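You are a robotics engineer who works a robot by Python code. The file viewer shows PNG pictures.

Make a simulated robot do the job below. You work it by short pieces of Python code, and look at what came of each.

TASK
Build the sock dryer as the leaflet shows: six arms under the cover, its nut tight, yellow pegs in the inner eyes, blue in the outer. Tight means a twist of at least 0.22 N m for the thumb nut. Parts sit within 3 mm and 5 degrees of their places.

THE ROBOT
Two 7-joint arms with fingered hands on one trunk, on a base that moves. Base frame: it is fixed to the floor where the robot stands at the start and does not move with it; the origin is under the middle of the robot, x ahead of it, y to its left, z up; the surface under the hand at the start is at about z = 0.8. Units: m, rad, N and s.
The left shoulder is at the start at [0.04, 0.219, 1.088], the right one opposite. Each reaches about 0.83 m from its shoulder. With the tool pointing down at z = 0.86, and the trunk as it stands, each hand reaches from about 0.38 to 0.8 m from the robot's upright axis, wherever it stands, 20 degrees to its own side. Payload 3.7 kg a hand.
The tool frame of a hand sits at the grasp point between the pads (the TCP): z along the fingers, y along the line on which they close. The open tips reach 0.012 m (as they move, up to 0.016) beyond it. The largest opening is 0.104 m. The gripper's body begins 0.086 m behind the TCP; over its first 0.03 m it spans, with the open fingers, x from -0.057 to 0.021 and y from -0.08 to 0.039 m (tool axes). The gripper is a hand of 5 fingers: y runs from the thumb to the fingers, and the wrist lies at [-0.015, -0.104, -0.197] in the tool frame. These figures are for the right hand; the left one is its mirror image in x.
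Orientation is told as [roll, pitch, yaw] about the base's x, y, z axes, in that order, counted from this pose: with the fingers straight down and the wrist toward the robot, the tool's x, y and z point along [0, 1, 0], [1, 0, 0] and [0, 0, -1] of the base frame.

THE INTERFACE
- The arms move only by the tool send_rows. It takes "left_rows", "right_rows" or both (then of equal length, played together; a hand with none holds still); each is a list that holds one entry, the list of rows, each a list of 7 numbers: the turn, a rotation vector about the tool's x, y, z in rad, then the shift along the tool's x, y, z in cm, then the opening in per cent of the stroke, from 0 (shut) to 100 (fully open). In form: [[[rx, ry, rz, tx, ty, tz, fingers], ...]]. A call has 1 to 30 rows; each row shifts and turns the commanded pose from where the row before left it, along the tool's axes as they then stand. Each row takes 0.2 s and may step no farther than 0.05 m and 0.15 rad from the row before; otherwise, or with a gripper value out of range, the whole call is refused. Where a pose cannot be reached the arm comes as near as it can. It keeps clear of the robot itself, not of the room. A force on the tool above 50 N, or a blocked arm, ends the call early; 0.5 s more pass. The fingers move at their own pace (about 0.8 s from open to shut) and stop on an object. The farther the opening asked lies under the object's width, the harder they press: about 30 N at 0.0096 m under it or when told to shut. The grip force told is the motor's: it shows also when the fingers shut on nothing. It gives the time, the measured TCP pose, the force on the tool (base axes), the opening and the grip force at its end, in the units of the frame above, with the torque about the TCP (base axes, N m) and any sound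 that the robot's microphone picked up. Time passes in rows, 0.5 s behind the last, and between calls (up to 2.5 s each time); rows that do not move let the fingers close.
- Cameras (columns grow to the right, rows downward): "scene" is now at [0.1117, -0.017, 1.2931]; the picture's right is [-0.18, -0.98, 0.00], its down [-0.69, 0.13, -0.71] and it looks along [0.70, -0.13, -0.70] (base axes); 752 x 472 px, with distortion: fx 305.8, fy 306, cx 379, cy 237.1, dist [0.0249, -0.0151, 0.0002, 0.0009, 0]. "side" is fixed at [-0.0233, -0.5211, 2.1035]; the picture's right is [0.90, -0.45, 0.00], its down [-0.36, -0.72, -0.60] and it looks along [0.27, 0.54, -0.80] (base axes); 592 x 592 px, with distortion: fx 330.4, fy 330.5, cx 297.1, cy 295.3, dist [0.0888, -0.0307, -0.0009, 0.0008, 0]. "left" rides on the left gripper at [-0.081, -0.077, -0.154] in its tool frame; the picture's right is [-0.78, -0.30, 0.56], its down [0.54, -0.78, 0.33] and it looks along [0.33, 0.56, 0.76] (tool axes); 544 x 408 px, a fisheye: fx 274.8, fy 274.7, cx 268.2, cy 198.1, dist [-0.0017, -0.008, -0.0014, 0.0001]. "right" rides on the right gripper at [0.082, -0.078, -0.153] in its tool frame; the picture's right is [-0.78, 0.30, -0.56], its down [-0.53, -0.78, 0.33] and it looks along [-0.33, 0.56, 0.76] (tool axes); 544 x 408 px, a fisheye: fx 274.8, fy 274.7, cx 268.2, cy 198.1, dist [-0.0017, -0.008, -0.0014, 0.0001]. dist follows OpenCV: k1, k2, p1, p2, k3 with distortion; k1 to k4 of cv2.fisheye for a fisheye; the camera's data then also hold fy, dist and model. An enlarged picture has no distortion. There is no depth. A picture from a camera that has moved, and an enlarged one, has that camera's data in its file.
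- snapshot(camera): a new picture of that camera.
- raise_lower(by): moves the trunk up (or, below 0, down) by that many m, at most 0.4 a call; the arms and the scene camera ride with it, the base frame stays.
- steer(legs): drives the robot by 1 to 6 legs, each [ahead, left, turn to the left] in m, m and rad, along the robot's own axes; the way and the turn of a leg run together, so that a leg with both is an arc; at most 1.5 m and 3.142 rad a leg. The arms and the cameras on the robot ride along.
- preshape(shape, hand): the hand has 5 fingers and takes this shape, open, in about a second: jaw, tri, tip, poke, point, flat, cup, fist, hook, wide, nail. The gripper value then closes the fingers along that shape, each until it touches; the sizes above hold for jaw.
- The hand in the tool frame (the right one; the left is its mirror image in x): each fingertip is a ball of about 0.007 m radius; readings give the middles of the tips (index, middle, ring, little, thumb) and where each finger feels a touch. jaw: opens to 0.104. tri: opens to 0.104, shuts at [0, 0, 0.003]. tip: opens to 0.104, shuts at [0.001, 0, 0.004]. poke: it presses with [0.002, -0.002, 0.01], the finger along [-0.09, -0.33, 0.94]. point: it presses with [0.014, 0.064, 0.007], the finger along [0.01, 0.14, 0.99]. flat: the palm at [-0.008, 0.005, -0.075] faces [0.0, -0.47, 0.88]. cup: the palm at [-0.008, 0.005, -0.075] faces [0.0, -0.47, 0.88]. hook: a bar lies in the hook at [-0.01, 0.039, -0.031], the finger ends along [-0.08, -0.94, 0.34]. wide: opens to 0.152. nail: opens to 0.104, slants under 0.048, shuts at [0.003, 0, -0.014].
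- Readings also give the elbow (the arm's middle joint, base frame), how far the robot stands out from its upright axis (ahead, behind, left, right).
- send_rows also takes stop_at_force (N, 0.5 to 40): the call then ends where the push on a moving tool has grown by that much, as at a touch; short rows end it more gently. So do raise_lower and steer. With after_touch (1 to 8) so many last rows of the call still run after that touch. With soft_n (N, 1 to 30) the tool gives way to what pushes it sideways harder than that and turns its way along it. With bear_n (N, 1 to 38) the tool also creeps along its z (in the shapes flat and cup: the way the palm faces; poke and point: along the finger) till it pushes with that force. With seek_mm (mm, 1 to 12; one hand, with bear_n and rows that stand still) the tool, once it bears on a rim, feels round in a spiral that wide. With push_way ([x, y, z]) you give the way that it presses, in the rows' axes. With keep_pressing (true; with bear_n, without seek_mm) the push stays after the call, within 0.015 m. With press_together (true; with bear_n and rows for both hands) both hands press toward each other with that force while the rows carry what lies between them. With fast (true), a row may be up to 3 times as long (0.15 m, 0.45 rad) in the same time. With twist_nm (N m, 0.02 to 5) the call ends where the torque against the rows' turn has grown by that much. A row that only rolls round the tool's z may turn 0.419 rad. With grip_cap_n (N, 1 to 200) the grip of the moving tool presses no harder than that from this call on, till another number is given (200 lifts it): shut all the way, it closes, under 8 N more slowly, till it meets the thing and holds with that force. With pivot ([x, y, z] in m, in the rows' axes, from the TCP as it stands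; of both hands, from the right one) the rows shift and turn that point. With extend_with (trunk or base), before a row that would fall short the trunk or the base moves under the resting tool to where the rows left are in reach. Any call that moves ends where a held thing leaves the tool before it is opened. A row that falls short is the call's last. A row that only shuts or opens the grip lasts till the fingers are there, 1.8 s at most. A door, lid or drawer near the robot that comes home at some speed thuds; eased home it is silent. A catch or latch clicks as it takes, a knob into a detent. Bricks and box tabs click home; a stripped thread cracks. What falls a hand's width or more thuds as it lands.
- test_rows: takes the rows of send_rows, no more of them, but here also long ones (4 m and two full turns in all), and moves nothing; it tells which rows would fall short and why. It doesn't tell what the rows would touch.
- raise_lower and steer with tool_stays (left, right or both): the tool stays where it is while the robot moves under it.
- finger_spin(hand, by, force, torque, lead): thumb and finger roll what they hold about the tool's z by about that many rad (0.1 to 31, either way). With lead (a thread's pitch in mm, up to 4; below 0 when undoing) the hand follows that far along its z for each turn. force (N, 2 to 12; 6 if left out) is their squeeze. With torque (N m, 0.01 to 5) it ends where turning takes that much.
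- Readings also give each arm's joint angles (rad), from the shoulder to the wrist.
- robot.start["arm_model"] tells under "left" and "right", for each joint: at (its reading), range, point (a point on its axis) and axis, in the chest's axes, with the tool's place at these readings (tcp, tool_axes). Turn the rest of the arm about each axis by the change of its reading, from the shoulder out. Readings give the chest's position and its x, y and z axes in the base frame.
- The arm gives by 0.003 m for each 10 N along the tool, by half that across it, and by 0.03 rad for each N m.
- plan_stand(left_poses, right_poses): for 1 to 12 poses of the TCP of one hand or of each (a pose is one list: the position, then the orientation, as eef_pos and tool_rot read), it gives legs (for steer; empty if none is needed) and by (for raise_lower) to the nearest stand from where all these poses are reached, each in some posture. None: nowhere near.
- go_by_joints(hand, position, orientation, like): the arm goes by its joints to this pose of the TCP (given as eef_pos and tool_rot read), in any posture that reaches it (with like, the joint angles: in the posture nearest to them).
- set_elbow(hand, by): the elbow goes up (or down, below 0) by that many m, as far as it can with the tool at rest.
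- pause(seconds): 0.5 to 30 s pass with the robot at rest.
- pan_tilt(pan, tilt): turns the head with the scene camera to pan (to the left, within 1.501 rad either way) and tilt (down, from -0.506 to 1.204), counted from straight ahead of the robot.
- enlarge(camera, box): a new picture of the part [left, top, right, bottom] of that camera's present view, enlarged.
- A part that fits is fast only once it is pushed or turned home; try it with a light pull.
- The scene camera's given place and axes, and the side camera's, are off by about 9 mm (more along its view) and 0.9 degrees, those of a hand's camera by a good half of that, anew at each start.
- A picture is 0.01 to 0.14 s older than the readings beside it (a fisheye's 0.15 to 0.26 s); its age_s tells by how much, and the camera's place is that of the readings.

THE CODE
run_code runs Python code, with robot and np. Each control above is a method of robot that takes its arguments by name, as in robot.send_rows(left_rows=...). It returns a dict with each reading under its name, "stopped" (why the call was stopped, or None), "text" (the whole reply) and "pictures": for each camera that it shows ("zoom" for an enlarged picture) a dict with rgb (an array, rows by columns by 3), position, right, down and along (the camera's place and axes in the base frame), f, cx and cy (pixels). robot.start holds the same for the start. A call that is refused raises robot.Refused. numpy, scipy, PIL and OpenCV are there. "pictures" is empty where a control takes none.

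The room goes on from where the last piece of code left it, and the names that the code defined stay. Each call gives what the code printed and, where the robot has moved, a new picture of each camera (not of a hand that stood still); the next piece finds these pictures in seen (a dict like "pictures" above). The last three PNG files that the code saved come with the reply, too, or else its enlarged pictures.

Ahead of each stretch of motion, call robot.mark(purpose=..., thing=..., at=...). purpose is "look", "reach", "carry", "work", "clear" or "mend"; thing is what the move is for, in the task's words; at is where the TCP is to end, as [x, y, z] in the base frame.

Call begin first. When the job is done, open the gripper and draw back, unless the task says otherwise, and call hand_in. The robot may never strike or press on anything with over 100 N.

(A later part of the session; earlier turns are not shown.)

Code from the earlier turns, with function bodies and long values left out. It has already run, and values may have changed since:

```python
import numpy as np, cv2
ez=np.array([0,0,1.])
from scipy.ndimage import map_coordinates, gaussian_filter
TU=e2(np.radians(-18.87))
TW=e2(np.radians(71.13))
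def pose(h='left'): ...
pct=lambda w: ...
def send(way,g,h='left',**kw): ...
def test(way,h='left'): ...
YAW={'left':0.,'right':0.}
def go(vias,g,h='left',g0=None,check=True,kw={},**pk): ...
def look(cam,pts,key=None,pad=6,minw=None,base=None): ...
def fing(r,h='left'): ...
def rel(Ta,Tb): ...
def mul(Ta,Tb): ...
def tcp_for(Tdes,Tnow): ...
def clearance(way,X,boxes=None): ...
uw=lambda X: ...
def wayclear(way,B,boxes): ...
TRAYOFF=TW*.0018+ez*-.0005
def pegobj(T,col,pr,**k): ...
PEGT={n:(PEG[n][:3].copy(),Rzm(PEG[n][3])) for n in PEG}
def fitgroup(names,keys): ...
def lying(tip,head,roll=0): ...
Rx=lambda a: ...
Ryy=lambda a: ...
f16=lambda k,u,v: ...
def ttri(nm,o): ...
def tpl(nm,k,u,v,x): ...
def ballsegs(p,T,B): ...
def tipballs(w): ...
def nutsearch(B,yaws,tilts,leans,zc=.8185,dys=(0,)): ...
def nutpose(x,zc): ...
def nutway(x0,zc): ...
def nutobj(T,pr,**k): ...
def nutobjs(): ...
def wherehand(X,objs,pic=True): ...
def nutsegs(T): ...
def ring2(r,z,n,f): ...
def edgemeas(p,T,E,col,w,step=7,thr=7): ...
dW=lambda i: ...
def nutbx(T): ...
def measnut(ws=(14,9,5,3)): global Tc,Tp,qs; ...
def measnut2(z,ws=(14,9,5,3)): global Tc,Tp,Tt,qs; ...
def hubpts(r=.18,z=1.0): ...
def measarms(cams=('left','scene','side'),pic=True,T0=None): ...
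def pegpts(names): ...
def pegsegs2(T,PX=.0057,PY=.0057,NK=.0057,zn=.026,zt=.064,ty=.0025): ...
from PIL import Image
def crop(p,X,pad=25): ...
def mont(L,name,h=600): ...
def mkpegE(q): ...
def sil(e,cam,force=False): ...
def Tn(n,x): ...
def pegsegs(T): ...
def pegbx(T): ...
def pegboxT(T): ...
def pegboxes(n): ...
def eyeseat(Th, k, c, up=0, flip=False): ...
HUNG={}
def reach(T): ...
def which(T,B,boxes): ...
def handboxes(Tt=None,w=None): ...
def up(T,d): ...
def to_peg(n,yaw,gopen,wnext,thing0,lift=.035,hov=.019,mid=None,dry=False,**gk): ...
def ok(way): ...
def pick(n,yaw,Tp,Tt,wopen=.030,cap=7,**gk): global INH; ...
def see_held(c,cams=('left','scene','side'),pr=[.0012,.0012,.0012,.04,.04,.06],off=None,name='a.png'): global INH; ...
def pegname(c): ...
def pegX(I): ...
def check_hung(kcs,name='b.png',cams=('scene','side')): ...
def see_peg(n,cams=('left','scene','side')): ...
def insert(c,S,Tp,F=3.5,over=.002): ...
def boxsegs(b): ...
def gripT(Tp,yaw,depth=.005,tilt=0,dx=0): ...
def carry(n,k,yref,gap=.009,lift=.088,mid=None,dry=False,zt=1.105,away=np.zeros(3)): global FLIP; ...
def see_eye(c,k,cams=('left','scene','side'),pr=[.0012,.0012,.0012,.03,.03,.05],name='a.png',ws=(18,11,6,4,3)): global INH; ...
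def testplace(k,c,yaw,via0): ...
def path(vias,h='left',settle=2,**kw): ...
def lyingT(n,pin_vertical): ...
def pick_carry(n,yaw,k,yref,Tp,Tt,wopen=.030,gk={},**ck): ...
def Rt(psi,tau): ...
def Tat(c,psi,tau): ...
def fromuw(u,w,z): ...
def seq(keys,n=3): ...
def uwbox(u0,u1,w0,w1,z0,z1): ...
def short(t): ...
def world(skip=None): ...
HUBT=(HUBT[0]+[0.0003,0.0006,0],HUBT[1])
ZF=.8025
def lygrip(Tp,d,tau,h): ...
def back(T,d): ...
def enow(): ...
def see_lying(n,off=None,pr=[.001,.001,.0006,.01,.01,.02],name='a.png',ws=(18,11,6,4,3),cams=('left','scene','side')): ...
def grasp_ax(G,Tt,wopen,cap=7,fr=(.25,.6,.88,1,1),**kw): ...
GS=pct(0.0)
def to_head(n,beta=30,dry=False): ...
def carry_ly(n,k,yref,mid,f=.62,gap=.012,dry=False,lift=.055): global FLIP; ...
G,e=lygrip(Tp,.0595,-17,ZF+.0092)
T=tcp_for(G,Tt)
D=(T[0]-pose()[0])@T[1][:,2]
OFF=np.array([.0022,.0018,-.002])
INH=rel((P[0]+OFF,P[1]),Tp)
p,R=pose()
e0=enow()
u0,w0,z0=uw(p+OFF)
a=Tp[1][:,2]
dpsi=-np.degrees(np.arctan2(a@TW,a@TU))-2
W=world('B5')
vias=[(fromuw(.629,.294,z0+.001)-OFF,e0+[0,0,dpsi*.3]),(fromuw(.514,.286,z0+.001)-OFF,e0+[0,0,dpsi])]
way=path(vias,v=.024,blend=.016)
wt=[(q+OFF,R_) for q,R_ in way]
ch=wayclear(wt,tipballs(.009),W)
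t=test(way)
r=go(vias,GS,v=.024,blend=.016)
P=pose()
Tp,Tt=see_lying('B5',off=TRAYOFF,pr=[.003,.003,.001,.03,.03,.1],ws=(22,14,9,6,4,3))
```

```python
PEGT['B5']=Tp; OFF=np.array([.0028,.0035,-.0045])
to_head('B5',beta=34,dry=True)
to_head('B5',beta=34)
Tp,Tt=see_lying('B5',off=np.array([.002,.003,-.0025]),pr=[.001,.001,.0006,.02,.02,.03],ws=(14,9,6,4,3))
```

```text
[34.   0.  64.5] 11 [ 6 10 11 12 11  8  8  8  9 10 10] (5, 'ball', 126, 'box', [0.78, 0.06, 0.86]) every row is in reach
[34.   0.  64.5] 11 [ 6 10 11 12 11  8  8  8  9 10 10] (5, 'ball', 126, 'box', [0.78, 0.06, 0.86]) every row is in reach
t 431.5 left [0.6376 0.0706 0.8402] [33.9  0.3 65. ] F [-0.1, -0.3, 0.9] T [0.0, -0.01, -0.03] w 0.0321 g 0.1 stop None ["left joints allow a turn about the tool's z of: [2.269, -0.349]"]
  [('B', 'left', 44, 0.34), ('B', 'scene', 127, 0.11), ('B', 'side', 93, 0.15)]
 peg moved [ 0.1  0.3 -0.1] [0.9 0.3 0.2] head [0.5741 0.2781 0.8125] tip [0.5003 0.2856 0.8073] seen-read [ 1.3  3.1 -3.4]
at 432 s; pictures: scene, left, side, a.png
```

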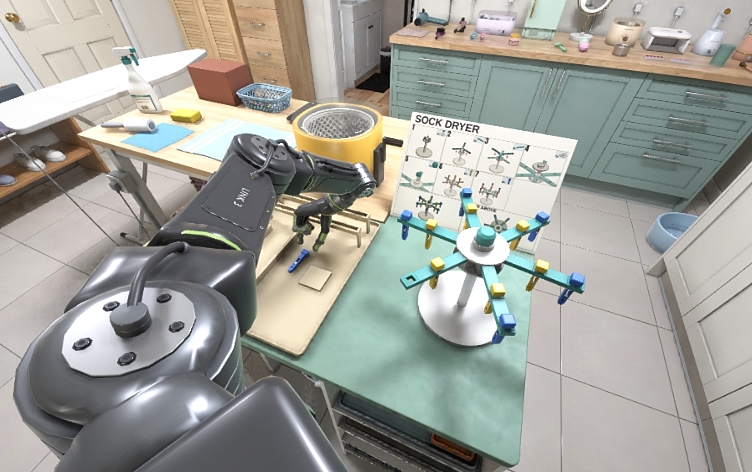

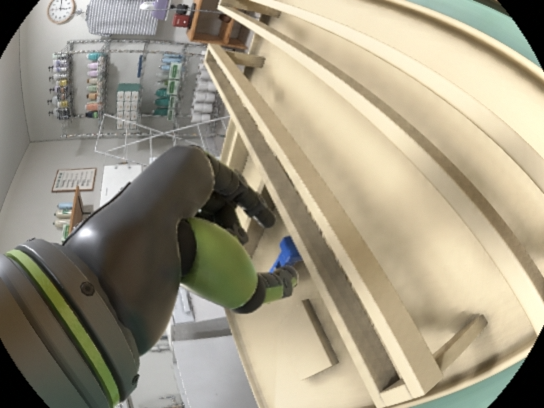

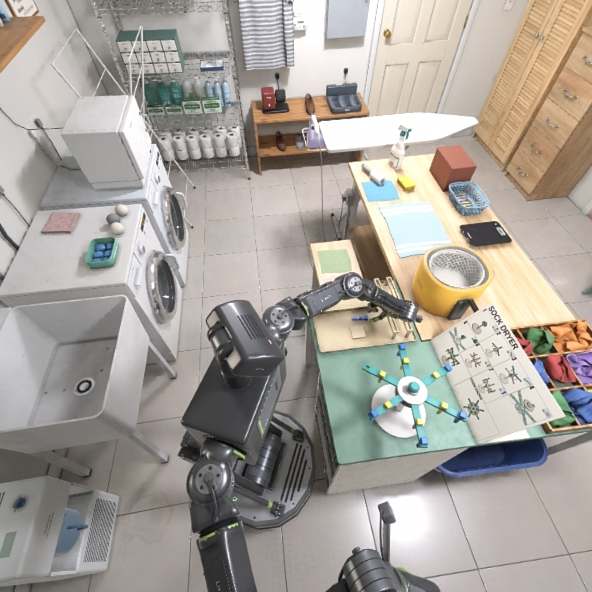

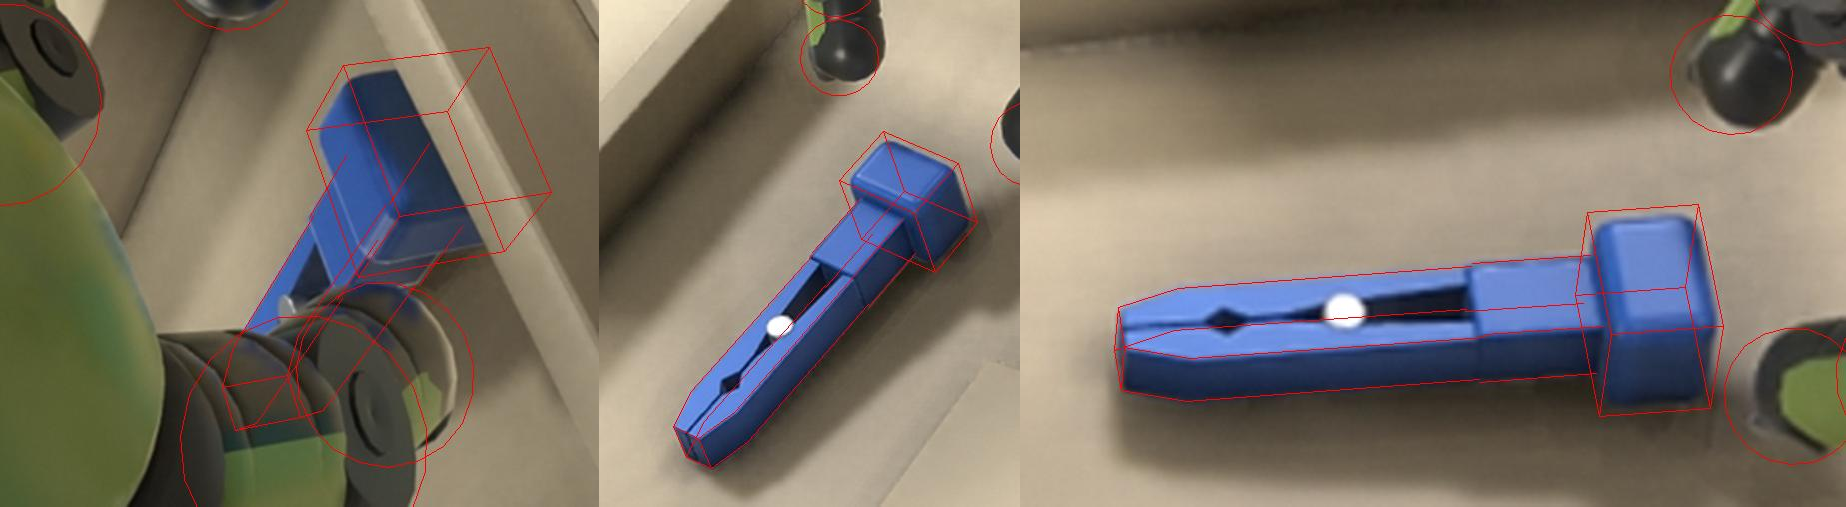

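```python
PEGT['B5']=Tp; Tt=(Tt[0]+TU*.001,Tt[1]); OFF=Tt[0]-pose()[0]
G2,e2_=lygrip(Tp,.0056,34,ZF+.011)
robot.mark(purpose="reach",thing="blue peg",at=[float(v) for v in G2[0]])
r=grasp_ax(G2,Tt,.032,cap=10,stop_at_force=5)
Tp,Tt=see_lying('B5',off=np.array([.002,.003,-.0025]),pr=[.001,.001,.0006,.03,.03,.05],ws=(14,9,6,4,3))
P=pose(); INH=rel((P[0]+OFF,P[1]),Tp); print(INH[0]*1000)
for m,f in(([.56,-.04,1.05],.66),([.53,-.08,1.08],.72)): carry_ly('B5',2,-57,m,f=f,dry=True)
```

```text
side correction [-2.   1.1 23. ]
t 434.4 left [0.63  0.076 0.822] [34.1 -0.1 65.2] F [0.2, -1.5, -0.7] T [-0.01, -0.01, 0.0] w 0.0163 g 10.0 stop None ["left joints allow a turn about the tool's z of: [2.269, -0.349]"]
['left_fingertips: [[-0.0014, 0.0126, 0.0026], [0.0081, -0.0035, -0.0513], [0.025, -0.0071, -0.0594], [0.0362, -0.0082, -0.0658], [-0.0001, -0.0158, 0.0031]]', 'left_touch: [[-0.0008, 0.0082, 0.0043], -, -, -, [-0.0004, -0.0113, 0.0037]]']
  [('B', 'left', 5, 0.04), ('B', 'scene', 114, 0.12), ('B', 'side', 83, 0.15)]
 peg moved [-0.1 -1.  -0.2] [-2.6  0.   0. ] head [0.5743 0.2772 0.8124] tip [0.501 0.288 0.807] seen-read [ 1.7  3.8 -4.7]
[-4.9098 -1.6862  4.1722]
26 rows to [-51.8   2.4 -55.6] hand [  9  21  44  59  68  72  73  81  99 121 135 133 124 116 104  92  88  88  94  95  86  71  66  66  66  66] peg [  4  14  35  52  62  72  80  89 100 111 123 129 119 112 103  94  90  88  77  52  33  17  12  12  12  12] every row is in reach (0, 'ball', 0, 'box', [0.45, -0.24, 1.0])
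26 rows to [-51.8   2.4 -55.6] hand [  9  21  44  60  70  66  67  78  98 123 124 114 104  97  93  91  90  92 100  95  86  71  66  66  66  66] peg [  4  14  35  52  64  72  82  93 105 118 120 108 100  95  93  91  85  85  73  51  33  17  12  12  12  12] every row is in reach (0, 'ball', 0, 'box', [0.45, -0.24, 1.0])
at 434 s; pictures: scene, left, side, a.png
```

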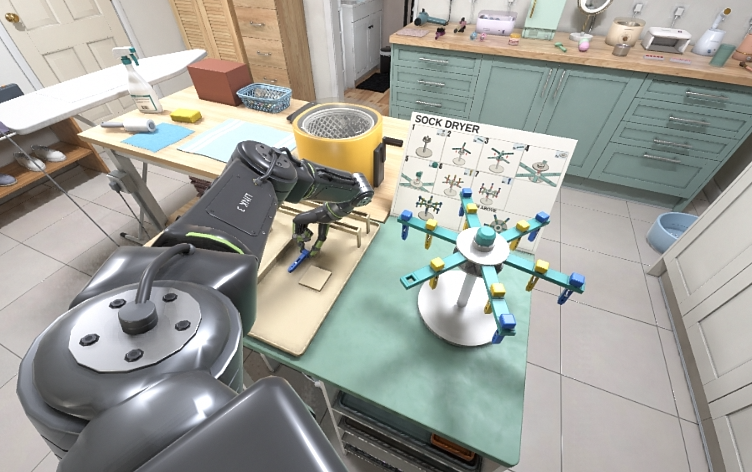

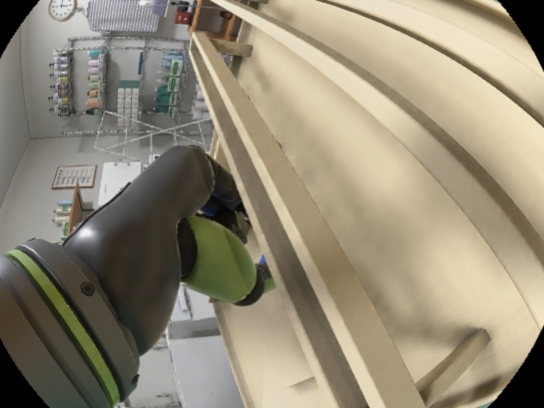

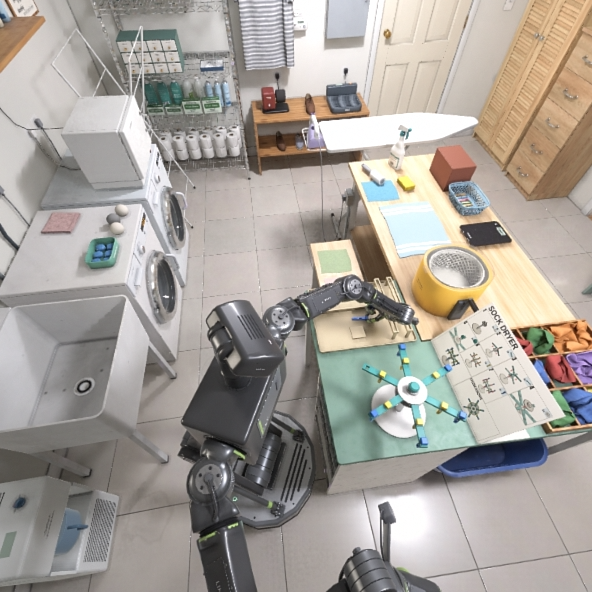

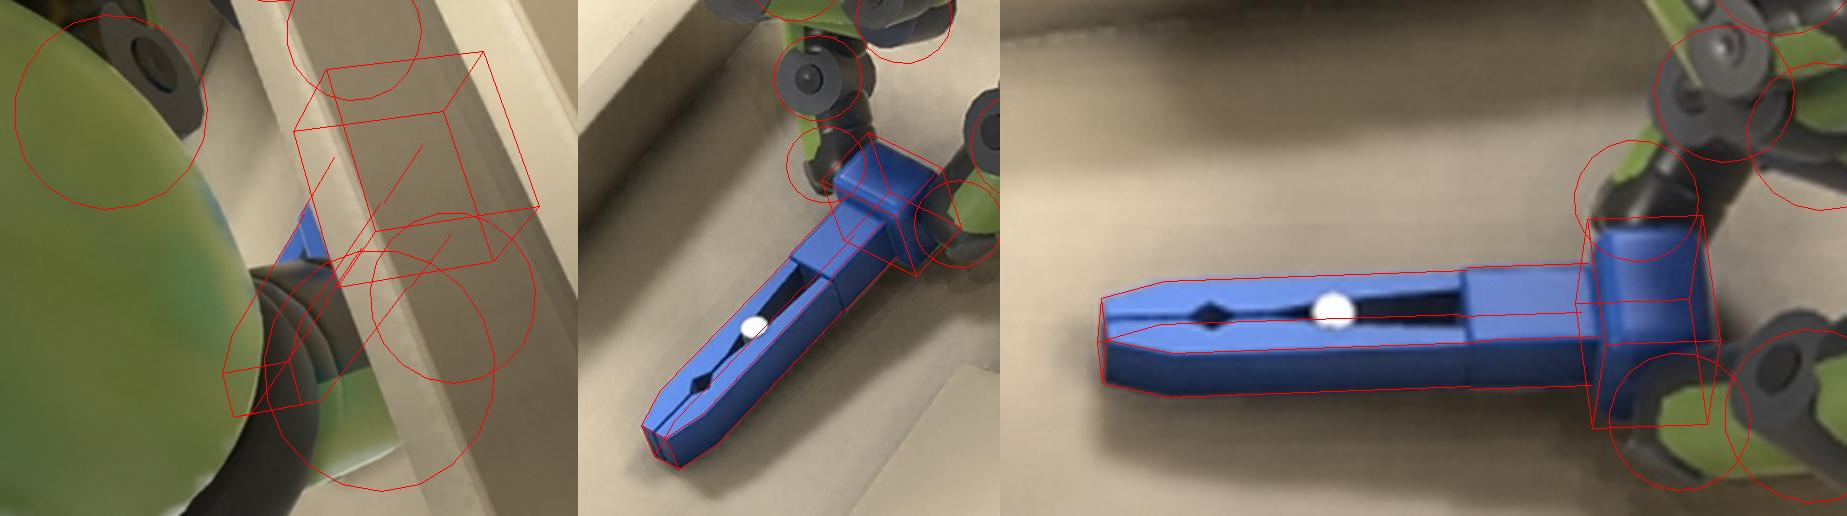

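```python
carry_ly('B5',2,-57,[.56,-.04,1.05],f=.66)
S,Tp=see_eye('B',2,pr=[.002,.002,.002,.06,.06,.06],ws=(22,14,9,6,4,3))
```

```text
26 rows to [-51.8   2.4 -55.6] hand [  9  21  44  59  68  72  73  81  99 121 135 133 124 116 104  92  88  88  94  95  86  71  66  66  66  66] peg [  4  14  35  52  62  72  80  89 100 111 123 129 119 112 103  94  90  88  77  52  33  17  12  12  12  12] every row is in reach (0, 'ball', 0, 'box', [0.45, -0.24, 1.0])
t 439.7 left [ 0.4198 -0.1835  1.0874] [-51.6   2.3 -55.6] F [-0.2, -0.3, -0.1] T [0.0, 0.0, -0.01] w 0.016 g 9.9 stop None ["left joints allow a turn about the tool's z of: [0.698, -3.142]"]
['left_fingertips: [[-0.0007, 0.0133, 0.0043], [0.0086, -0.0018, -0.0578], [0.0251, -0.0049, -0.0658], [0.037, -0.0057, -0.0695], [-0.0008, -0.016, 0.0023]]', 'left_touch: [[-0.0008, 0.0086, 0.004], -, -, -, [-0.0015, -0.0101, 0.0027]]']
  [('B', 'left', 65, 0.61), ('T', 'left', 11, 0.06), ('B', 'scene', 145, 0.12), ('T', 'scene', 299, 0.25), ('B', 'side', 63, 0.17), ('T', 'side', 202, 0.08)]
 tip vs eye mm [-3.   0.1 10.5] turn [0.8 0.5 2.3] | arm moved [0.3 1.2 0. ] | in hand [-4.  -1.3  4.5] [1.  0.8 2. ] seen-read [-0.4  0.1 -0.3]
at 440 s; pictures: scene, left, side, a.png
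```

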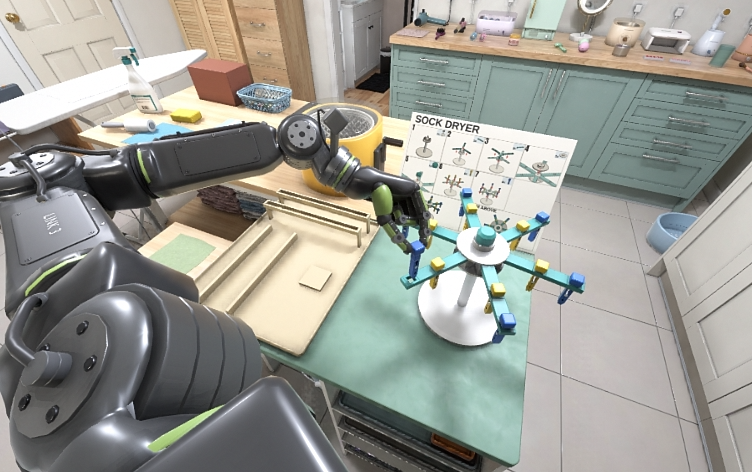

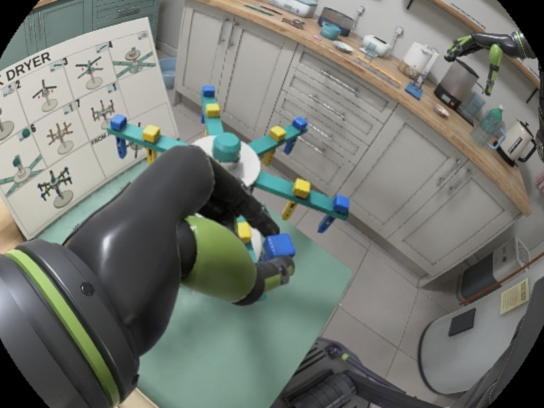

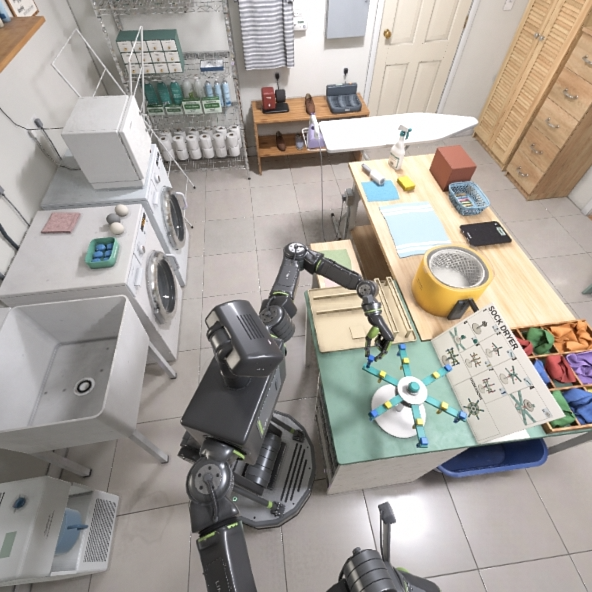

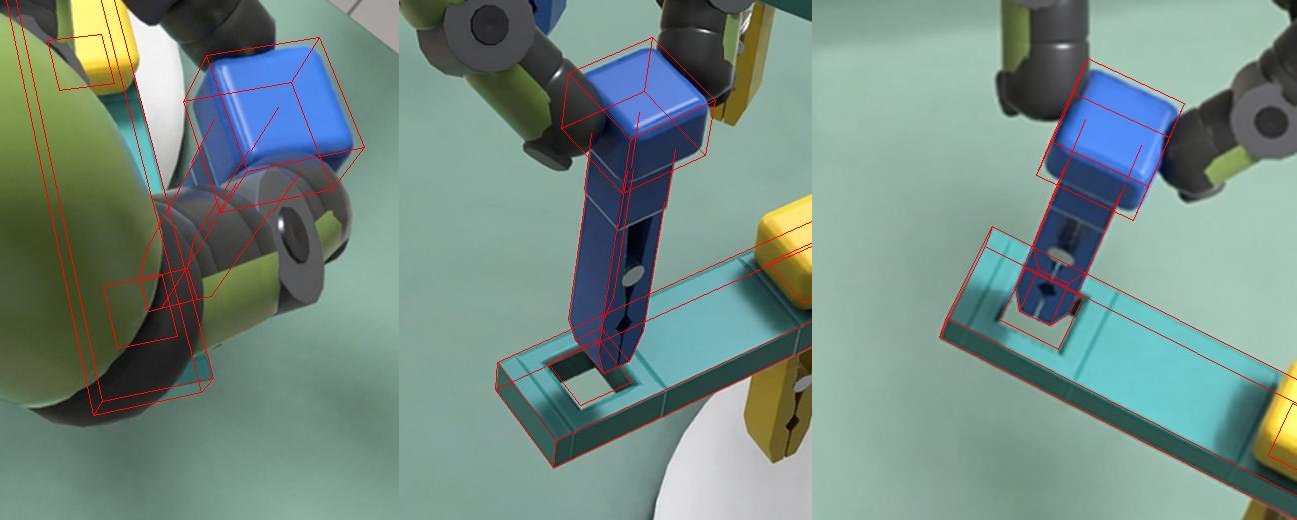

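```python
u0=rel(S,Tp)[0][2]; way=[tcp_for(up(S,u),Tp) for u in np.linspace(u0,-.002,14)]; t=test(way); print(t,wayclear(way,np.delete(tipballs(.016),list(range(0,8))+list(range(72,80)),0),world('B5'))); assert 'every row' in t
r=insert('B',S,Tp,F=3.2,over=.0015)
S,Tp=see_eye('B',2)
```

```text
every row is in reach [76 72 68 63 58 53 48 42 37 33 28 24 20 17]
t 443.7 left [ 0.4211 -0.1821  1.0161] [-51.2   1.5 -57.6] F [-0.9, 0.5, 2.1] T [-0.03, 0.01, -0.03] w 0.0163 g 9.6 stop stopped in row 14 (left hand): the force on the tool changed by as much as was asked; the commanded pose now lies on the row's line, as far along as the tool got ["left joints allow a turn about the tool's z of: [0.349, -3.316]", "stopped in row 14 (left hand): the force on the tool changed by as much as was asked; the commanded pose now lies on the row's line, as far along as the tool got"]
 above seat by mm -0.6
['left_fingertips: [[-0.0007, 0.0133, 0.0043], [0.0086, -0.0018, -0.0578], [0.0251, -0.0049, -0.0658], [0.037, -0.0057, -0.0695], [-0.0008, -0.016, 0.0023]]', 'left_touch: [[-0.001, 0.0079, 0.0042], -, -, -, [-0.0011, -0.0113, 0.003]]']
  [('B', 'left', 58, 0.38), ('T', 'left', 57, 0.4), ('B', 'scene', 101, 0.1), ('T', 'scene', 241, 0.39), ('B', 'side', 45, 0.12), ('T', 'side', 168, 0.08)]
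 tip vs eye mm [ -0.   -0.9 -60.6] turn [-0.2  0.   0.4] | arm moved [ 0.2  1.1 -0. ] | in hand [-4.7 -1.6  3.6] [-0.2  0.1  0.2] seen-read [ 0.1 -0.3 -1.1]
at 444 s; pictures: scene, left, side, a.png
```

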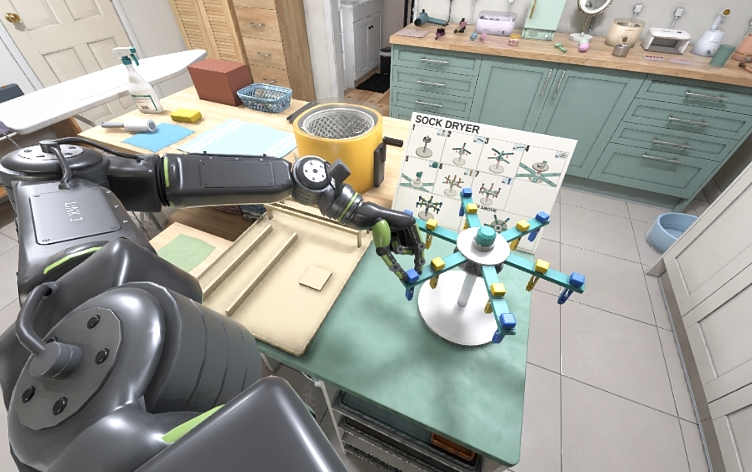

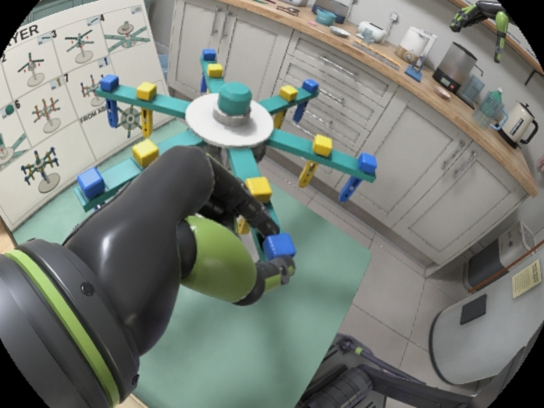

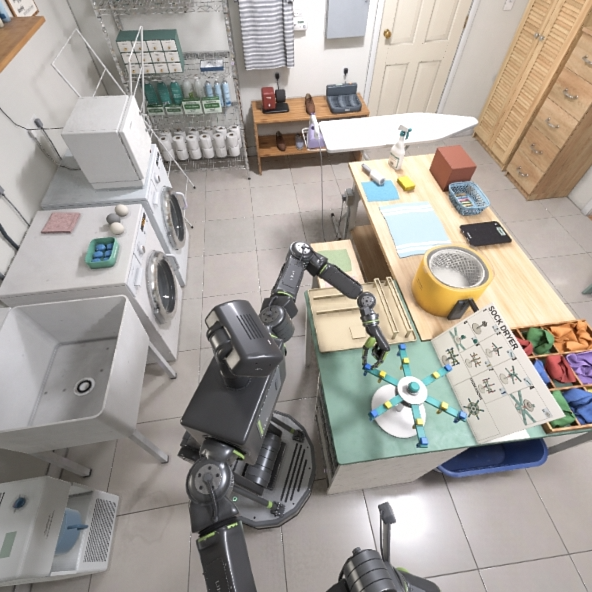

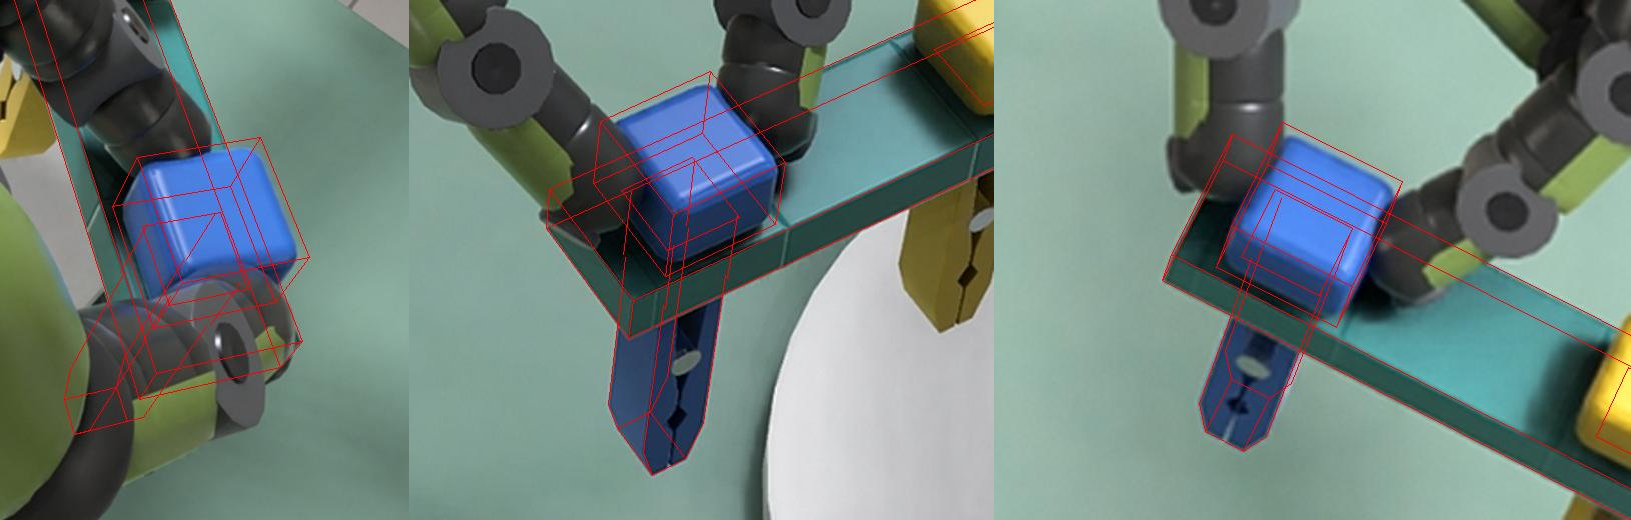

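```python
HUNG[(2,'B')]='B5'
p,R=pose(); e0=enow(); end=np.array([.53,.03,1.09])
vias=[(back((p,R),.015)[0]+ez*.035,e0),(end,np.array([-15,0,-50]))]
way=path(vias,blend=.025,settle=1); t=test(way); n0=4
print(len(way),wayclear(way[:n0],tipballs(.030),world()),wayclear(way,tipballs(.10),world())[n0:],t); assert 'every row' in t
robot.mark(purpose="clear",thing="blue peg",at=[float(v) for v in end])
r=send([pose()]+way,np.r_[np.full(n0+1,pct(.030)),np.full(len(way)-n0,100)]); YAW['left']=-50
check_hung([(k,'Y') for k in range(6)],name='a.png')
check_hung([(k,'B') for k in range(6)],name='b.png')
X=np.r_[hubpts(.18,1.02),hubpts(.18,.94),hubpts(.1,.8)]
mont([(crop(look(c,X,pad=4),X,10),{}) for c in('scene','side')],'c.png',800)
```

```text
10 [ 5 11 32 57] [ 78  84 105 132 152 158] every row is in reach
t 447.0 left [0.5316 0.0297 1.09  ] [-15.2   0.1 -50.1] F [-0.7, -0.5, -1.0] T [0.02, 0.04, -0.01] w 0.0934 g 0.1 stop None ["left joints allow a turn about the tool's z of: [1.571, -1.745]"]
 hung 0 Y head bottom vs seat mm [-0.1 -0.6 -0. ] turn [-0.1  0.   0.1] arm moved [-0.   0.1  0.1]
 hung 1 Y head bottom vs seat mm [-0.3  0.2  0.3] turn [ 0.1 -0.   0.7] arm moved [0.3 0.5 0.1]
 hung 2 Y head bottom vs seat mm [-0.1 -0.   0.4] turn [ 0.1  0.  -0.2] arm moved [0.2 0.5 0. ]
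 hung 3 Y head bottom vs seat mm [ 0.5  0.7 -0.1] turn [-0.1 -0.   1.2] arm moved [-0.3  0.4  0. ]
 hung 4 Y head bottom vs seat mm [0.1 0.7 0.4] turn [-0.1  0.2 -0.1] arm moved [-0.3 -0.3  0. ]
 hung 5 Y head bottom vs seat mm [ 0.2 -0.2  0. ] turn [ 0.1 -0.  -0.1] arm moved [0.1 0.  0.1]
 hung 0 B head bottom vs seat mm [-0.2 -0.6  0. ] turn [-0.1  0.1 -0.7] arm moved [0.  0.1 0.1]
 hung 1 B head bottom vs seat mm [0.1 0.5 0.3] turn [-0. -0. -0.] arm moved [0.7 0.5 0. ]
 hung 2 B head bottom vs seat mm [0.3 0.5 0.2] turn [ 0.2  0.1 -0.2] arm moved [0.1 0.7 0. ]
 hung 3 B head bottom vs seat mm [ 0.3 -0.  -0.2] turn [ 0.  -0.   0.5] arm moved [-0.   0.4  0. ]
 hung 4 B head bottom vs seat mm [0.6 0.1 0. ] turn [-0.   0.  -0.2] arm moved [-0.2 -0.   0. ]
 hung 5 B head bottom vs seat mm [ 0.3 -0.6 -0. ] turn [-0.  -0.1  0.3] arm moved [0.1 0.1 0.1]
at 477 s; pictures: scene, left, side, a.png, b.png, c.png
```

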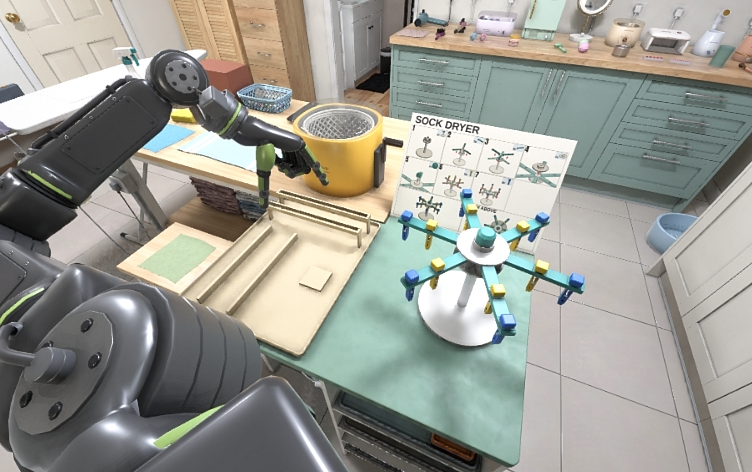

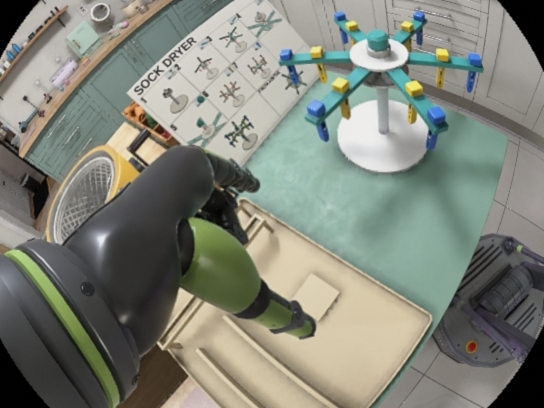

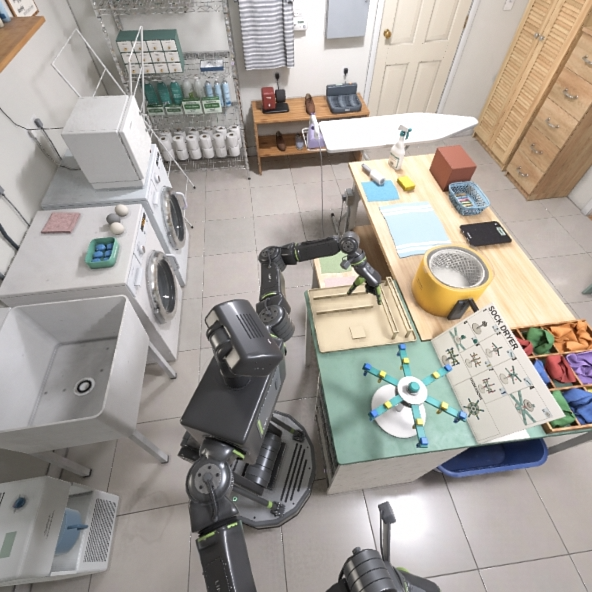

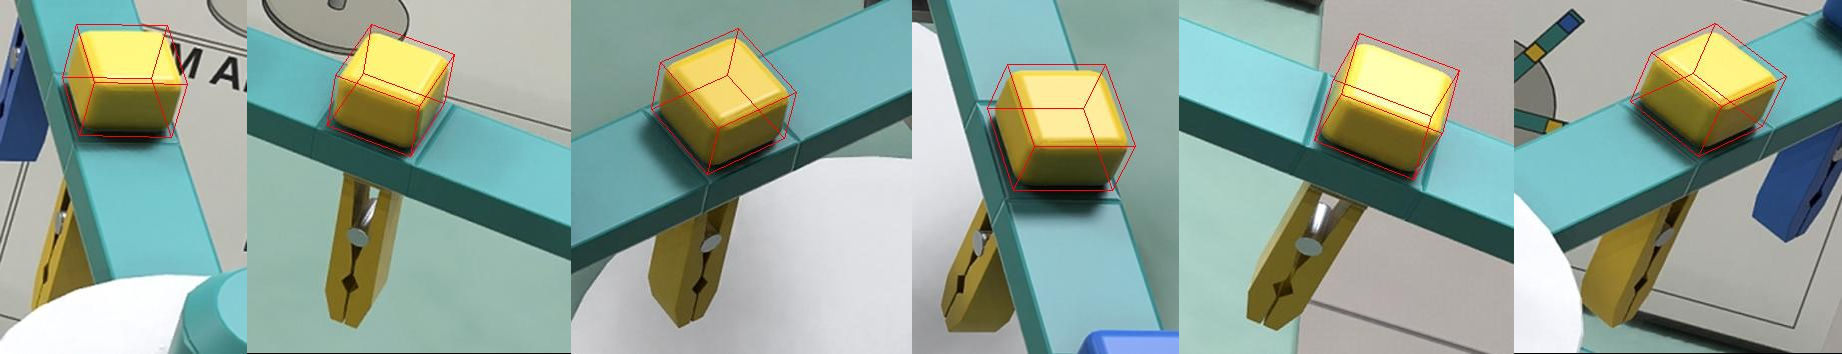

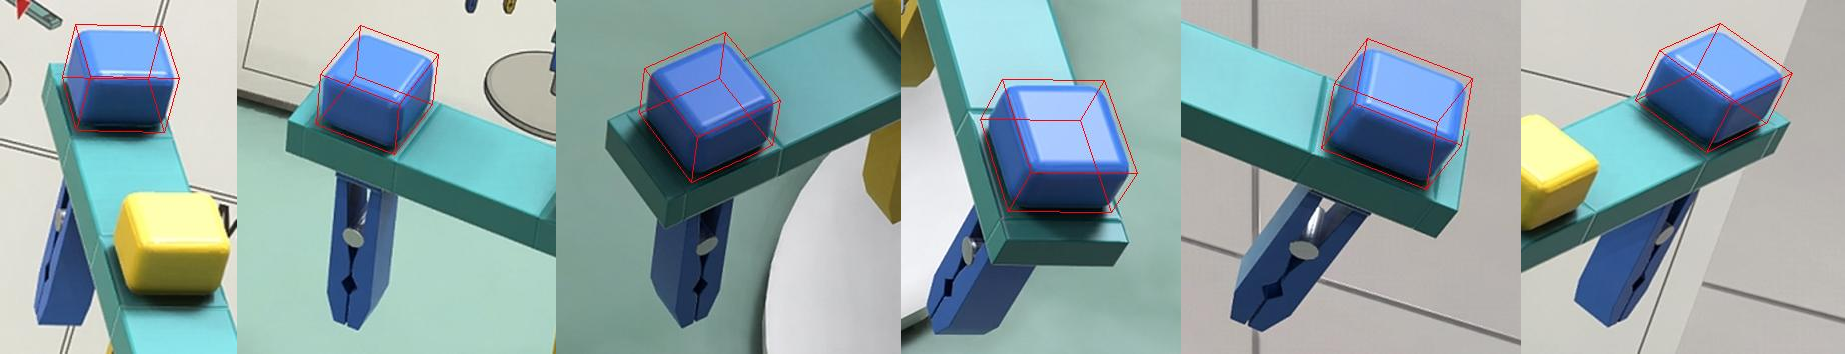

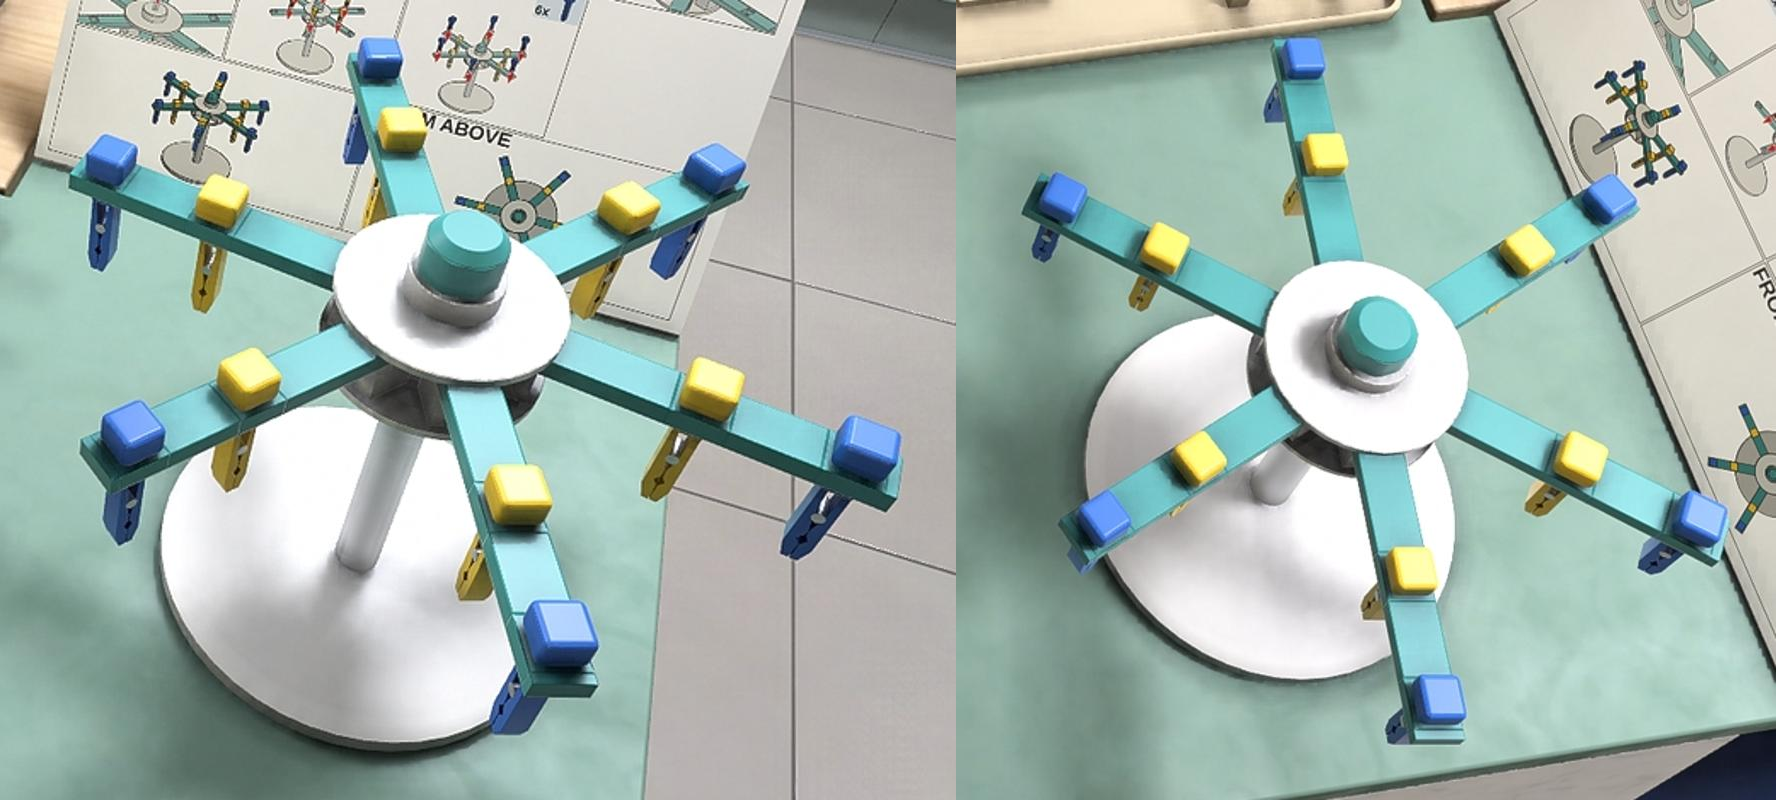

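```python
Ts,qs=measarms(cams=('scene','side','left'),pic=False)
X=np.array([[HUBT[0][0]+.06*np.cos(a),HUBT[0][1]+.06*np.sin(a),z] for a in np.linspace(0,6.28,12) for z in(.975,1.047)])
mont([(crop(look(c,X,pad=2,minw=(50,50)),X,10),{}) for c in('left','scene')],'a.png',700)
s0=robot.start['pictures']['side']['rgb']; s1=robot.snapshot(camera='side')['pictures']['side']['rgb']
d=np.abs(gaussian_filter(s0.astype(float),(1,1,0))-gaussian_filter(s1.astype(float),(1,1,0))).max(-1)
Image.fromarray(np.hstack([s0,s1,np.repeat(np.clip(d*3,0,255)[...,None],3,-1).astype(np.uint8)])).save('b.png')
```

```text
0 [ 0.1 -0.   0.1] [-0.  -0.2  0.2] outer end z 1.0031
1 [ 0.4 -0.2  0.1] [-0.   0.   0.4] outer end z 1.0026
2 [ 0.8 -0.7  0.1] [ 0.1  0.1 -0.4] outer end z 1.0026
3 [ 0.5 -0.2  0.1] [-0.1  0.1  0.1] outer end z 1.0025
4 [ 0.5  0.  -0.1] [-0.1  0.   0. ] outer end z 1.0025
5 [0.3 0.2 0.1] [ 0.  -0.1 -0.1] outer end z 1.0029
at 484 s; pictures: a.png, b.png
```

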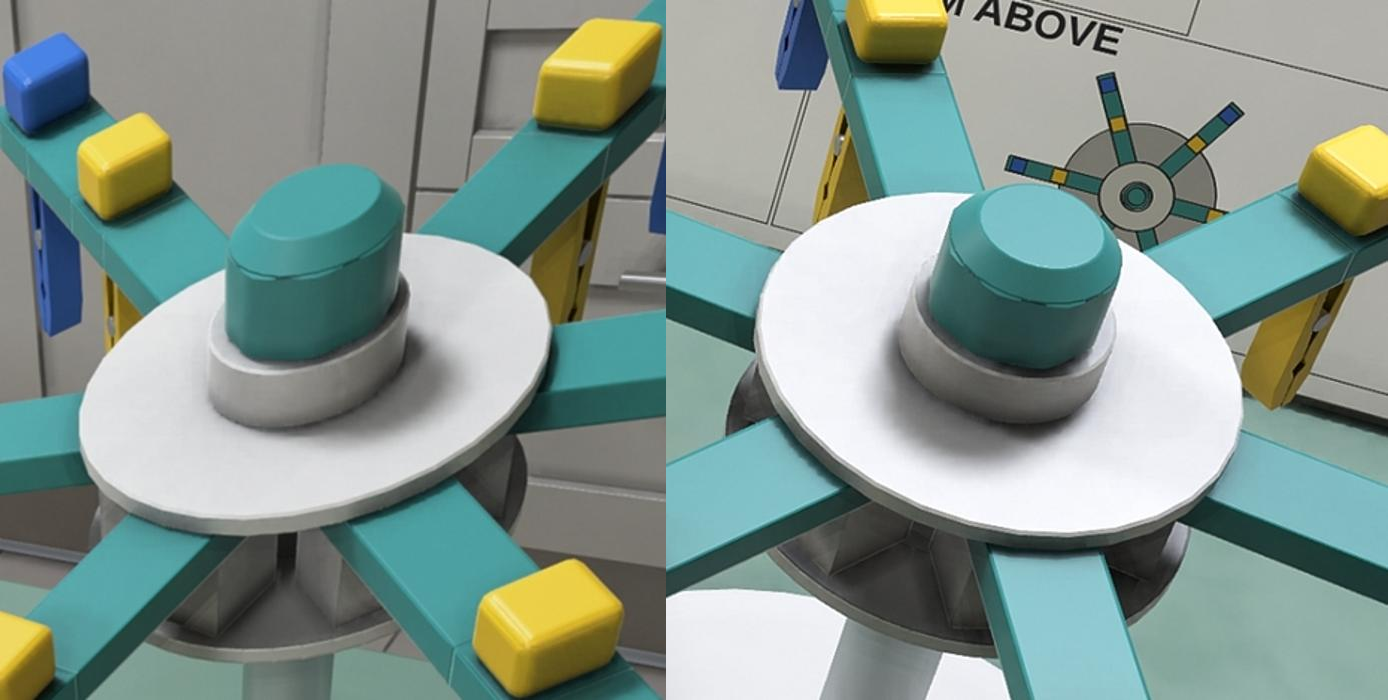

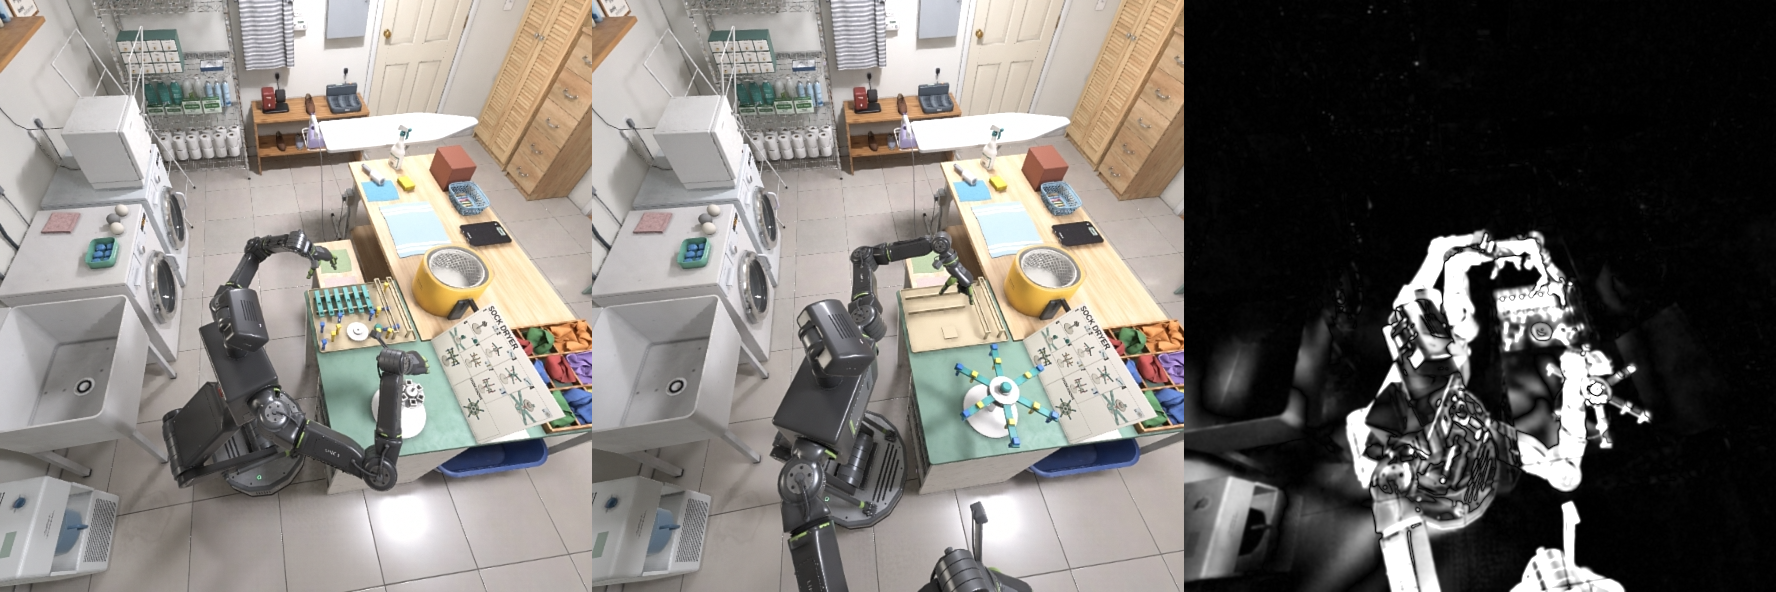

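Request:
hand_in()

```text
Handed in.
```

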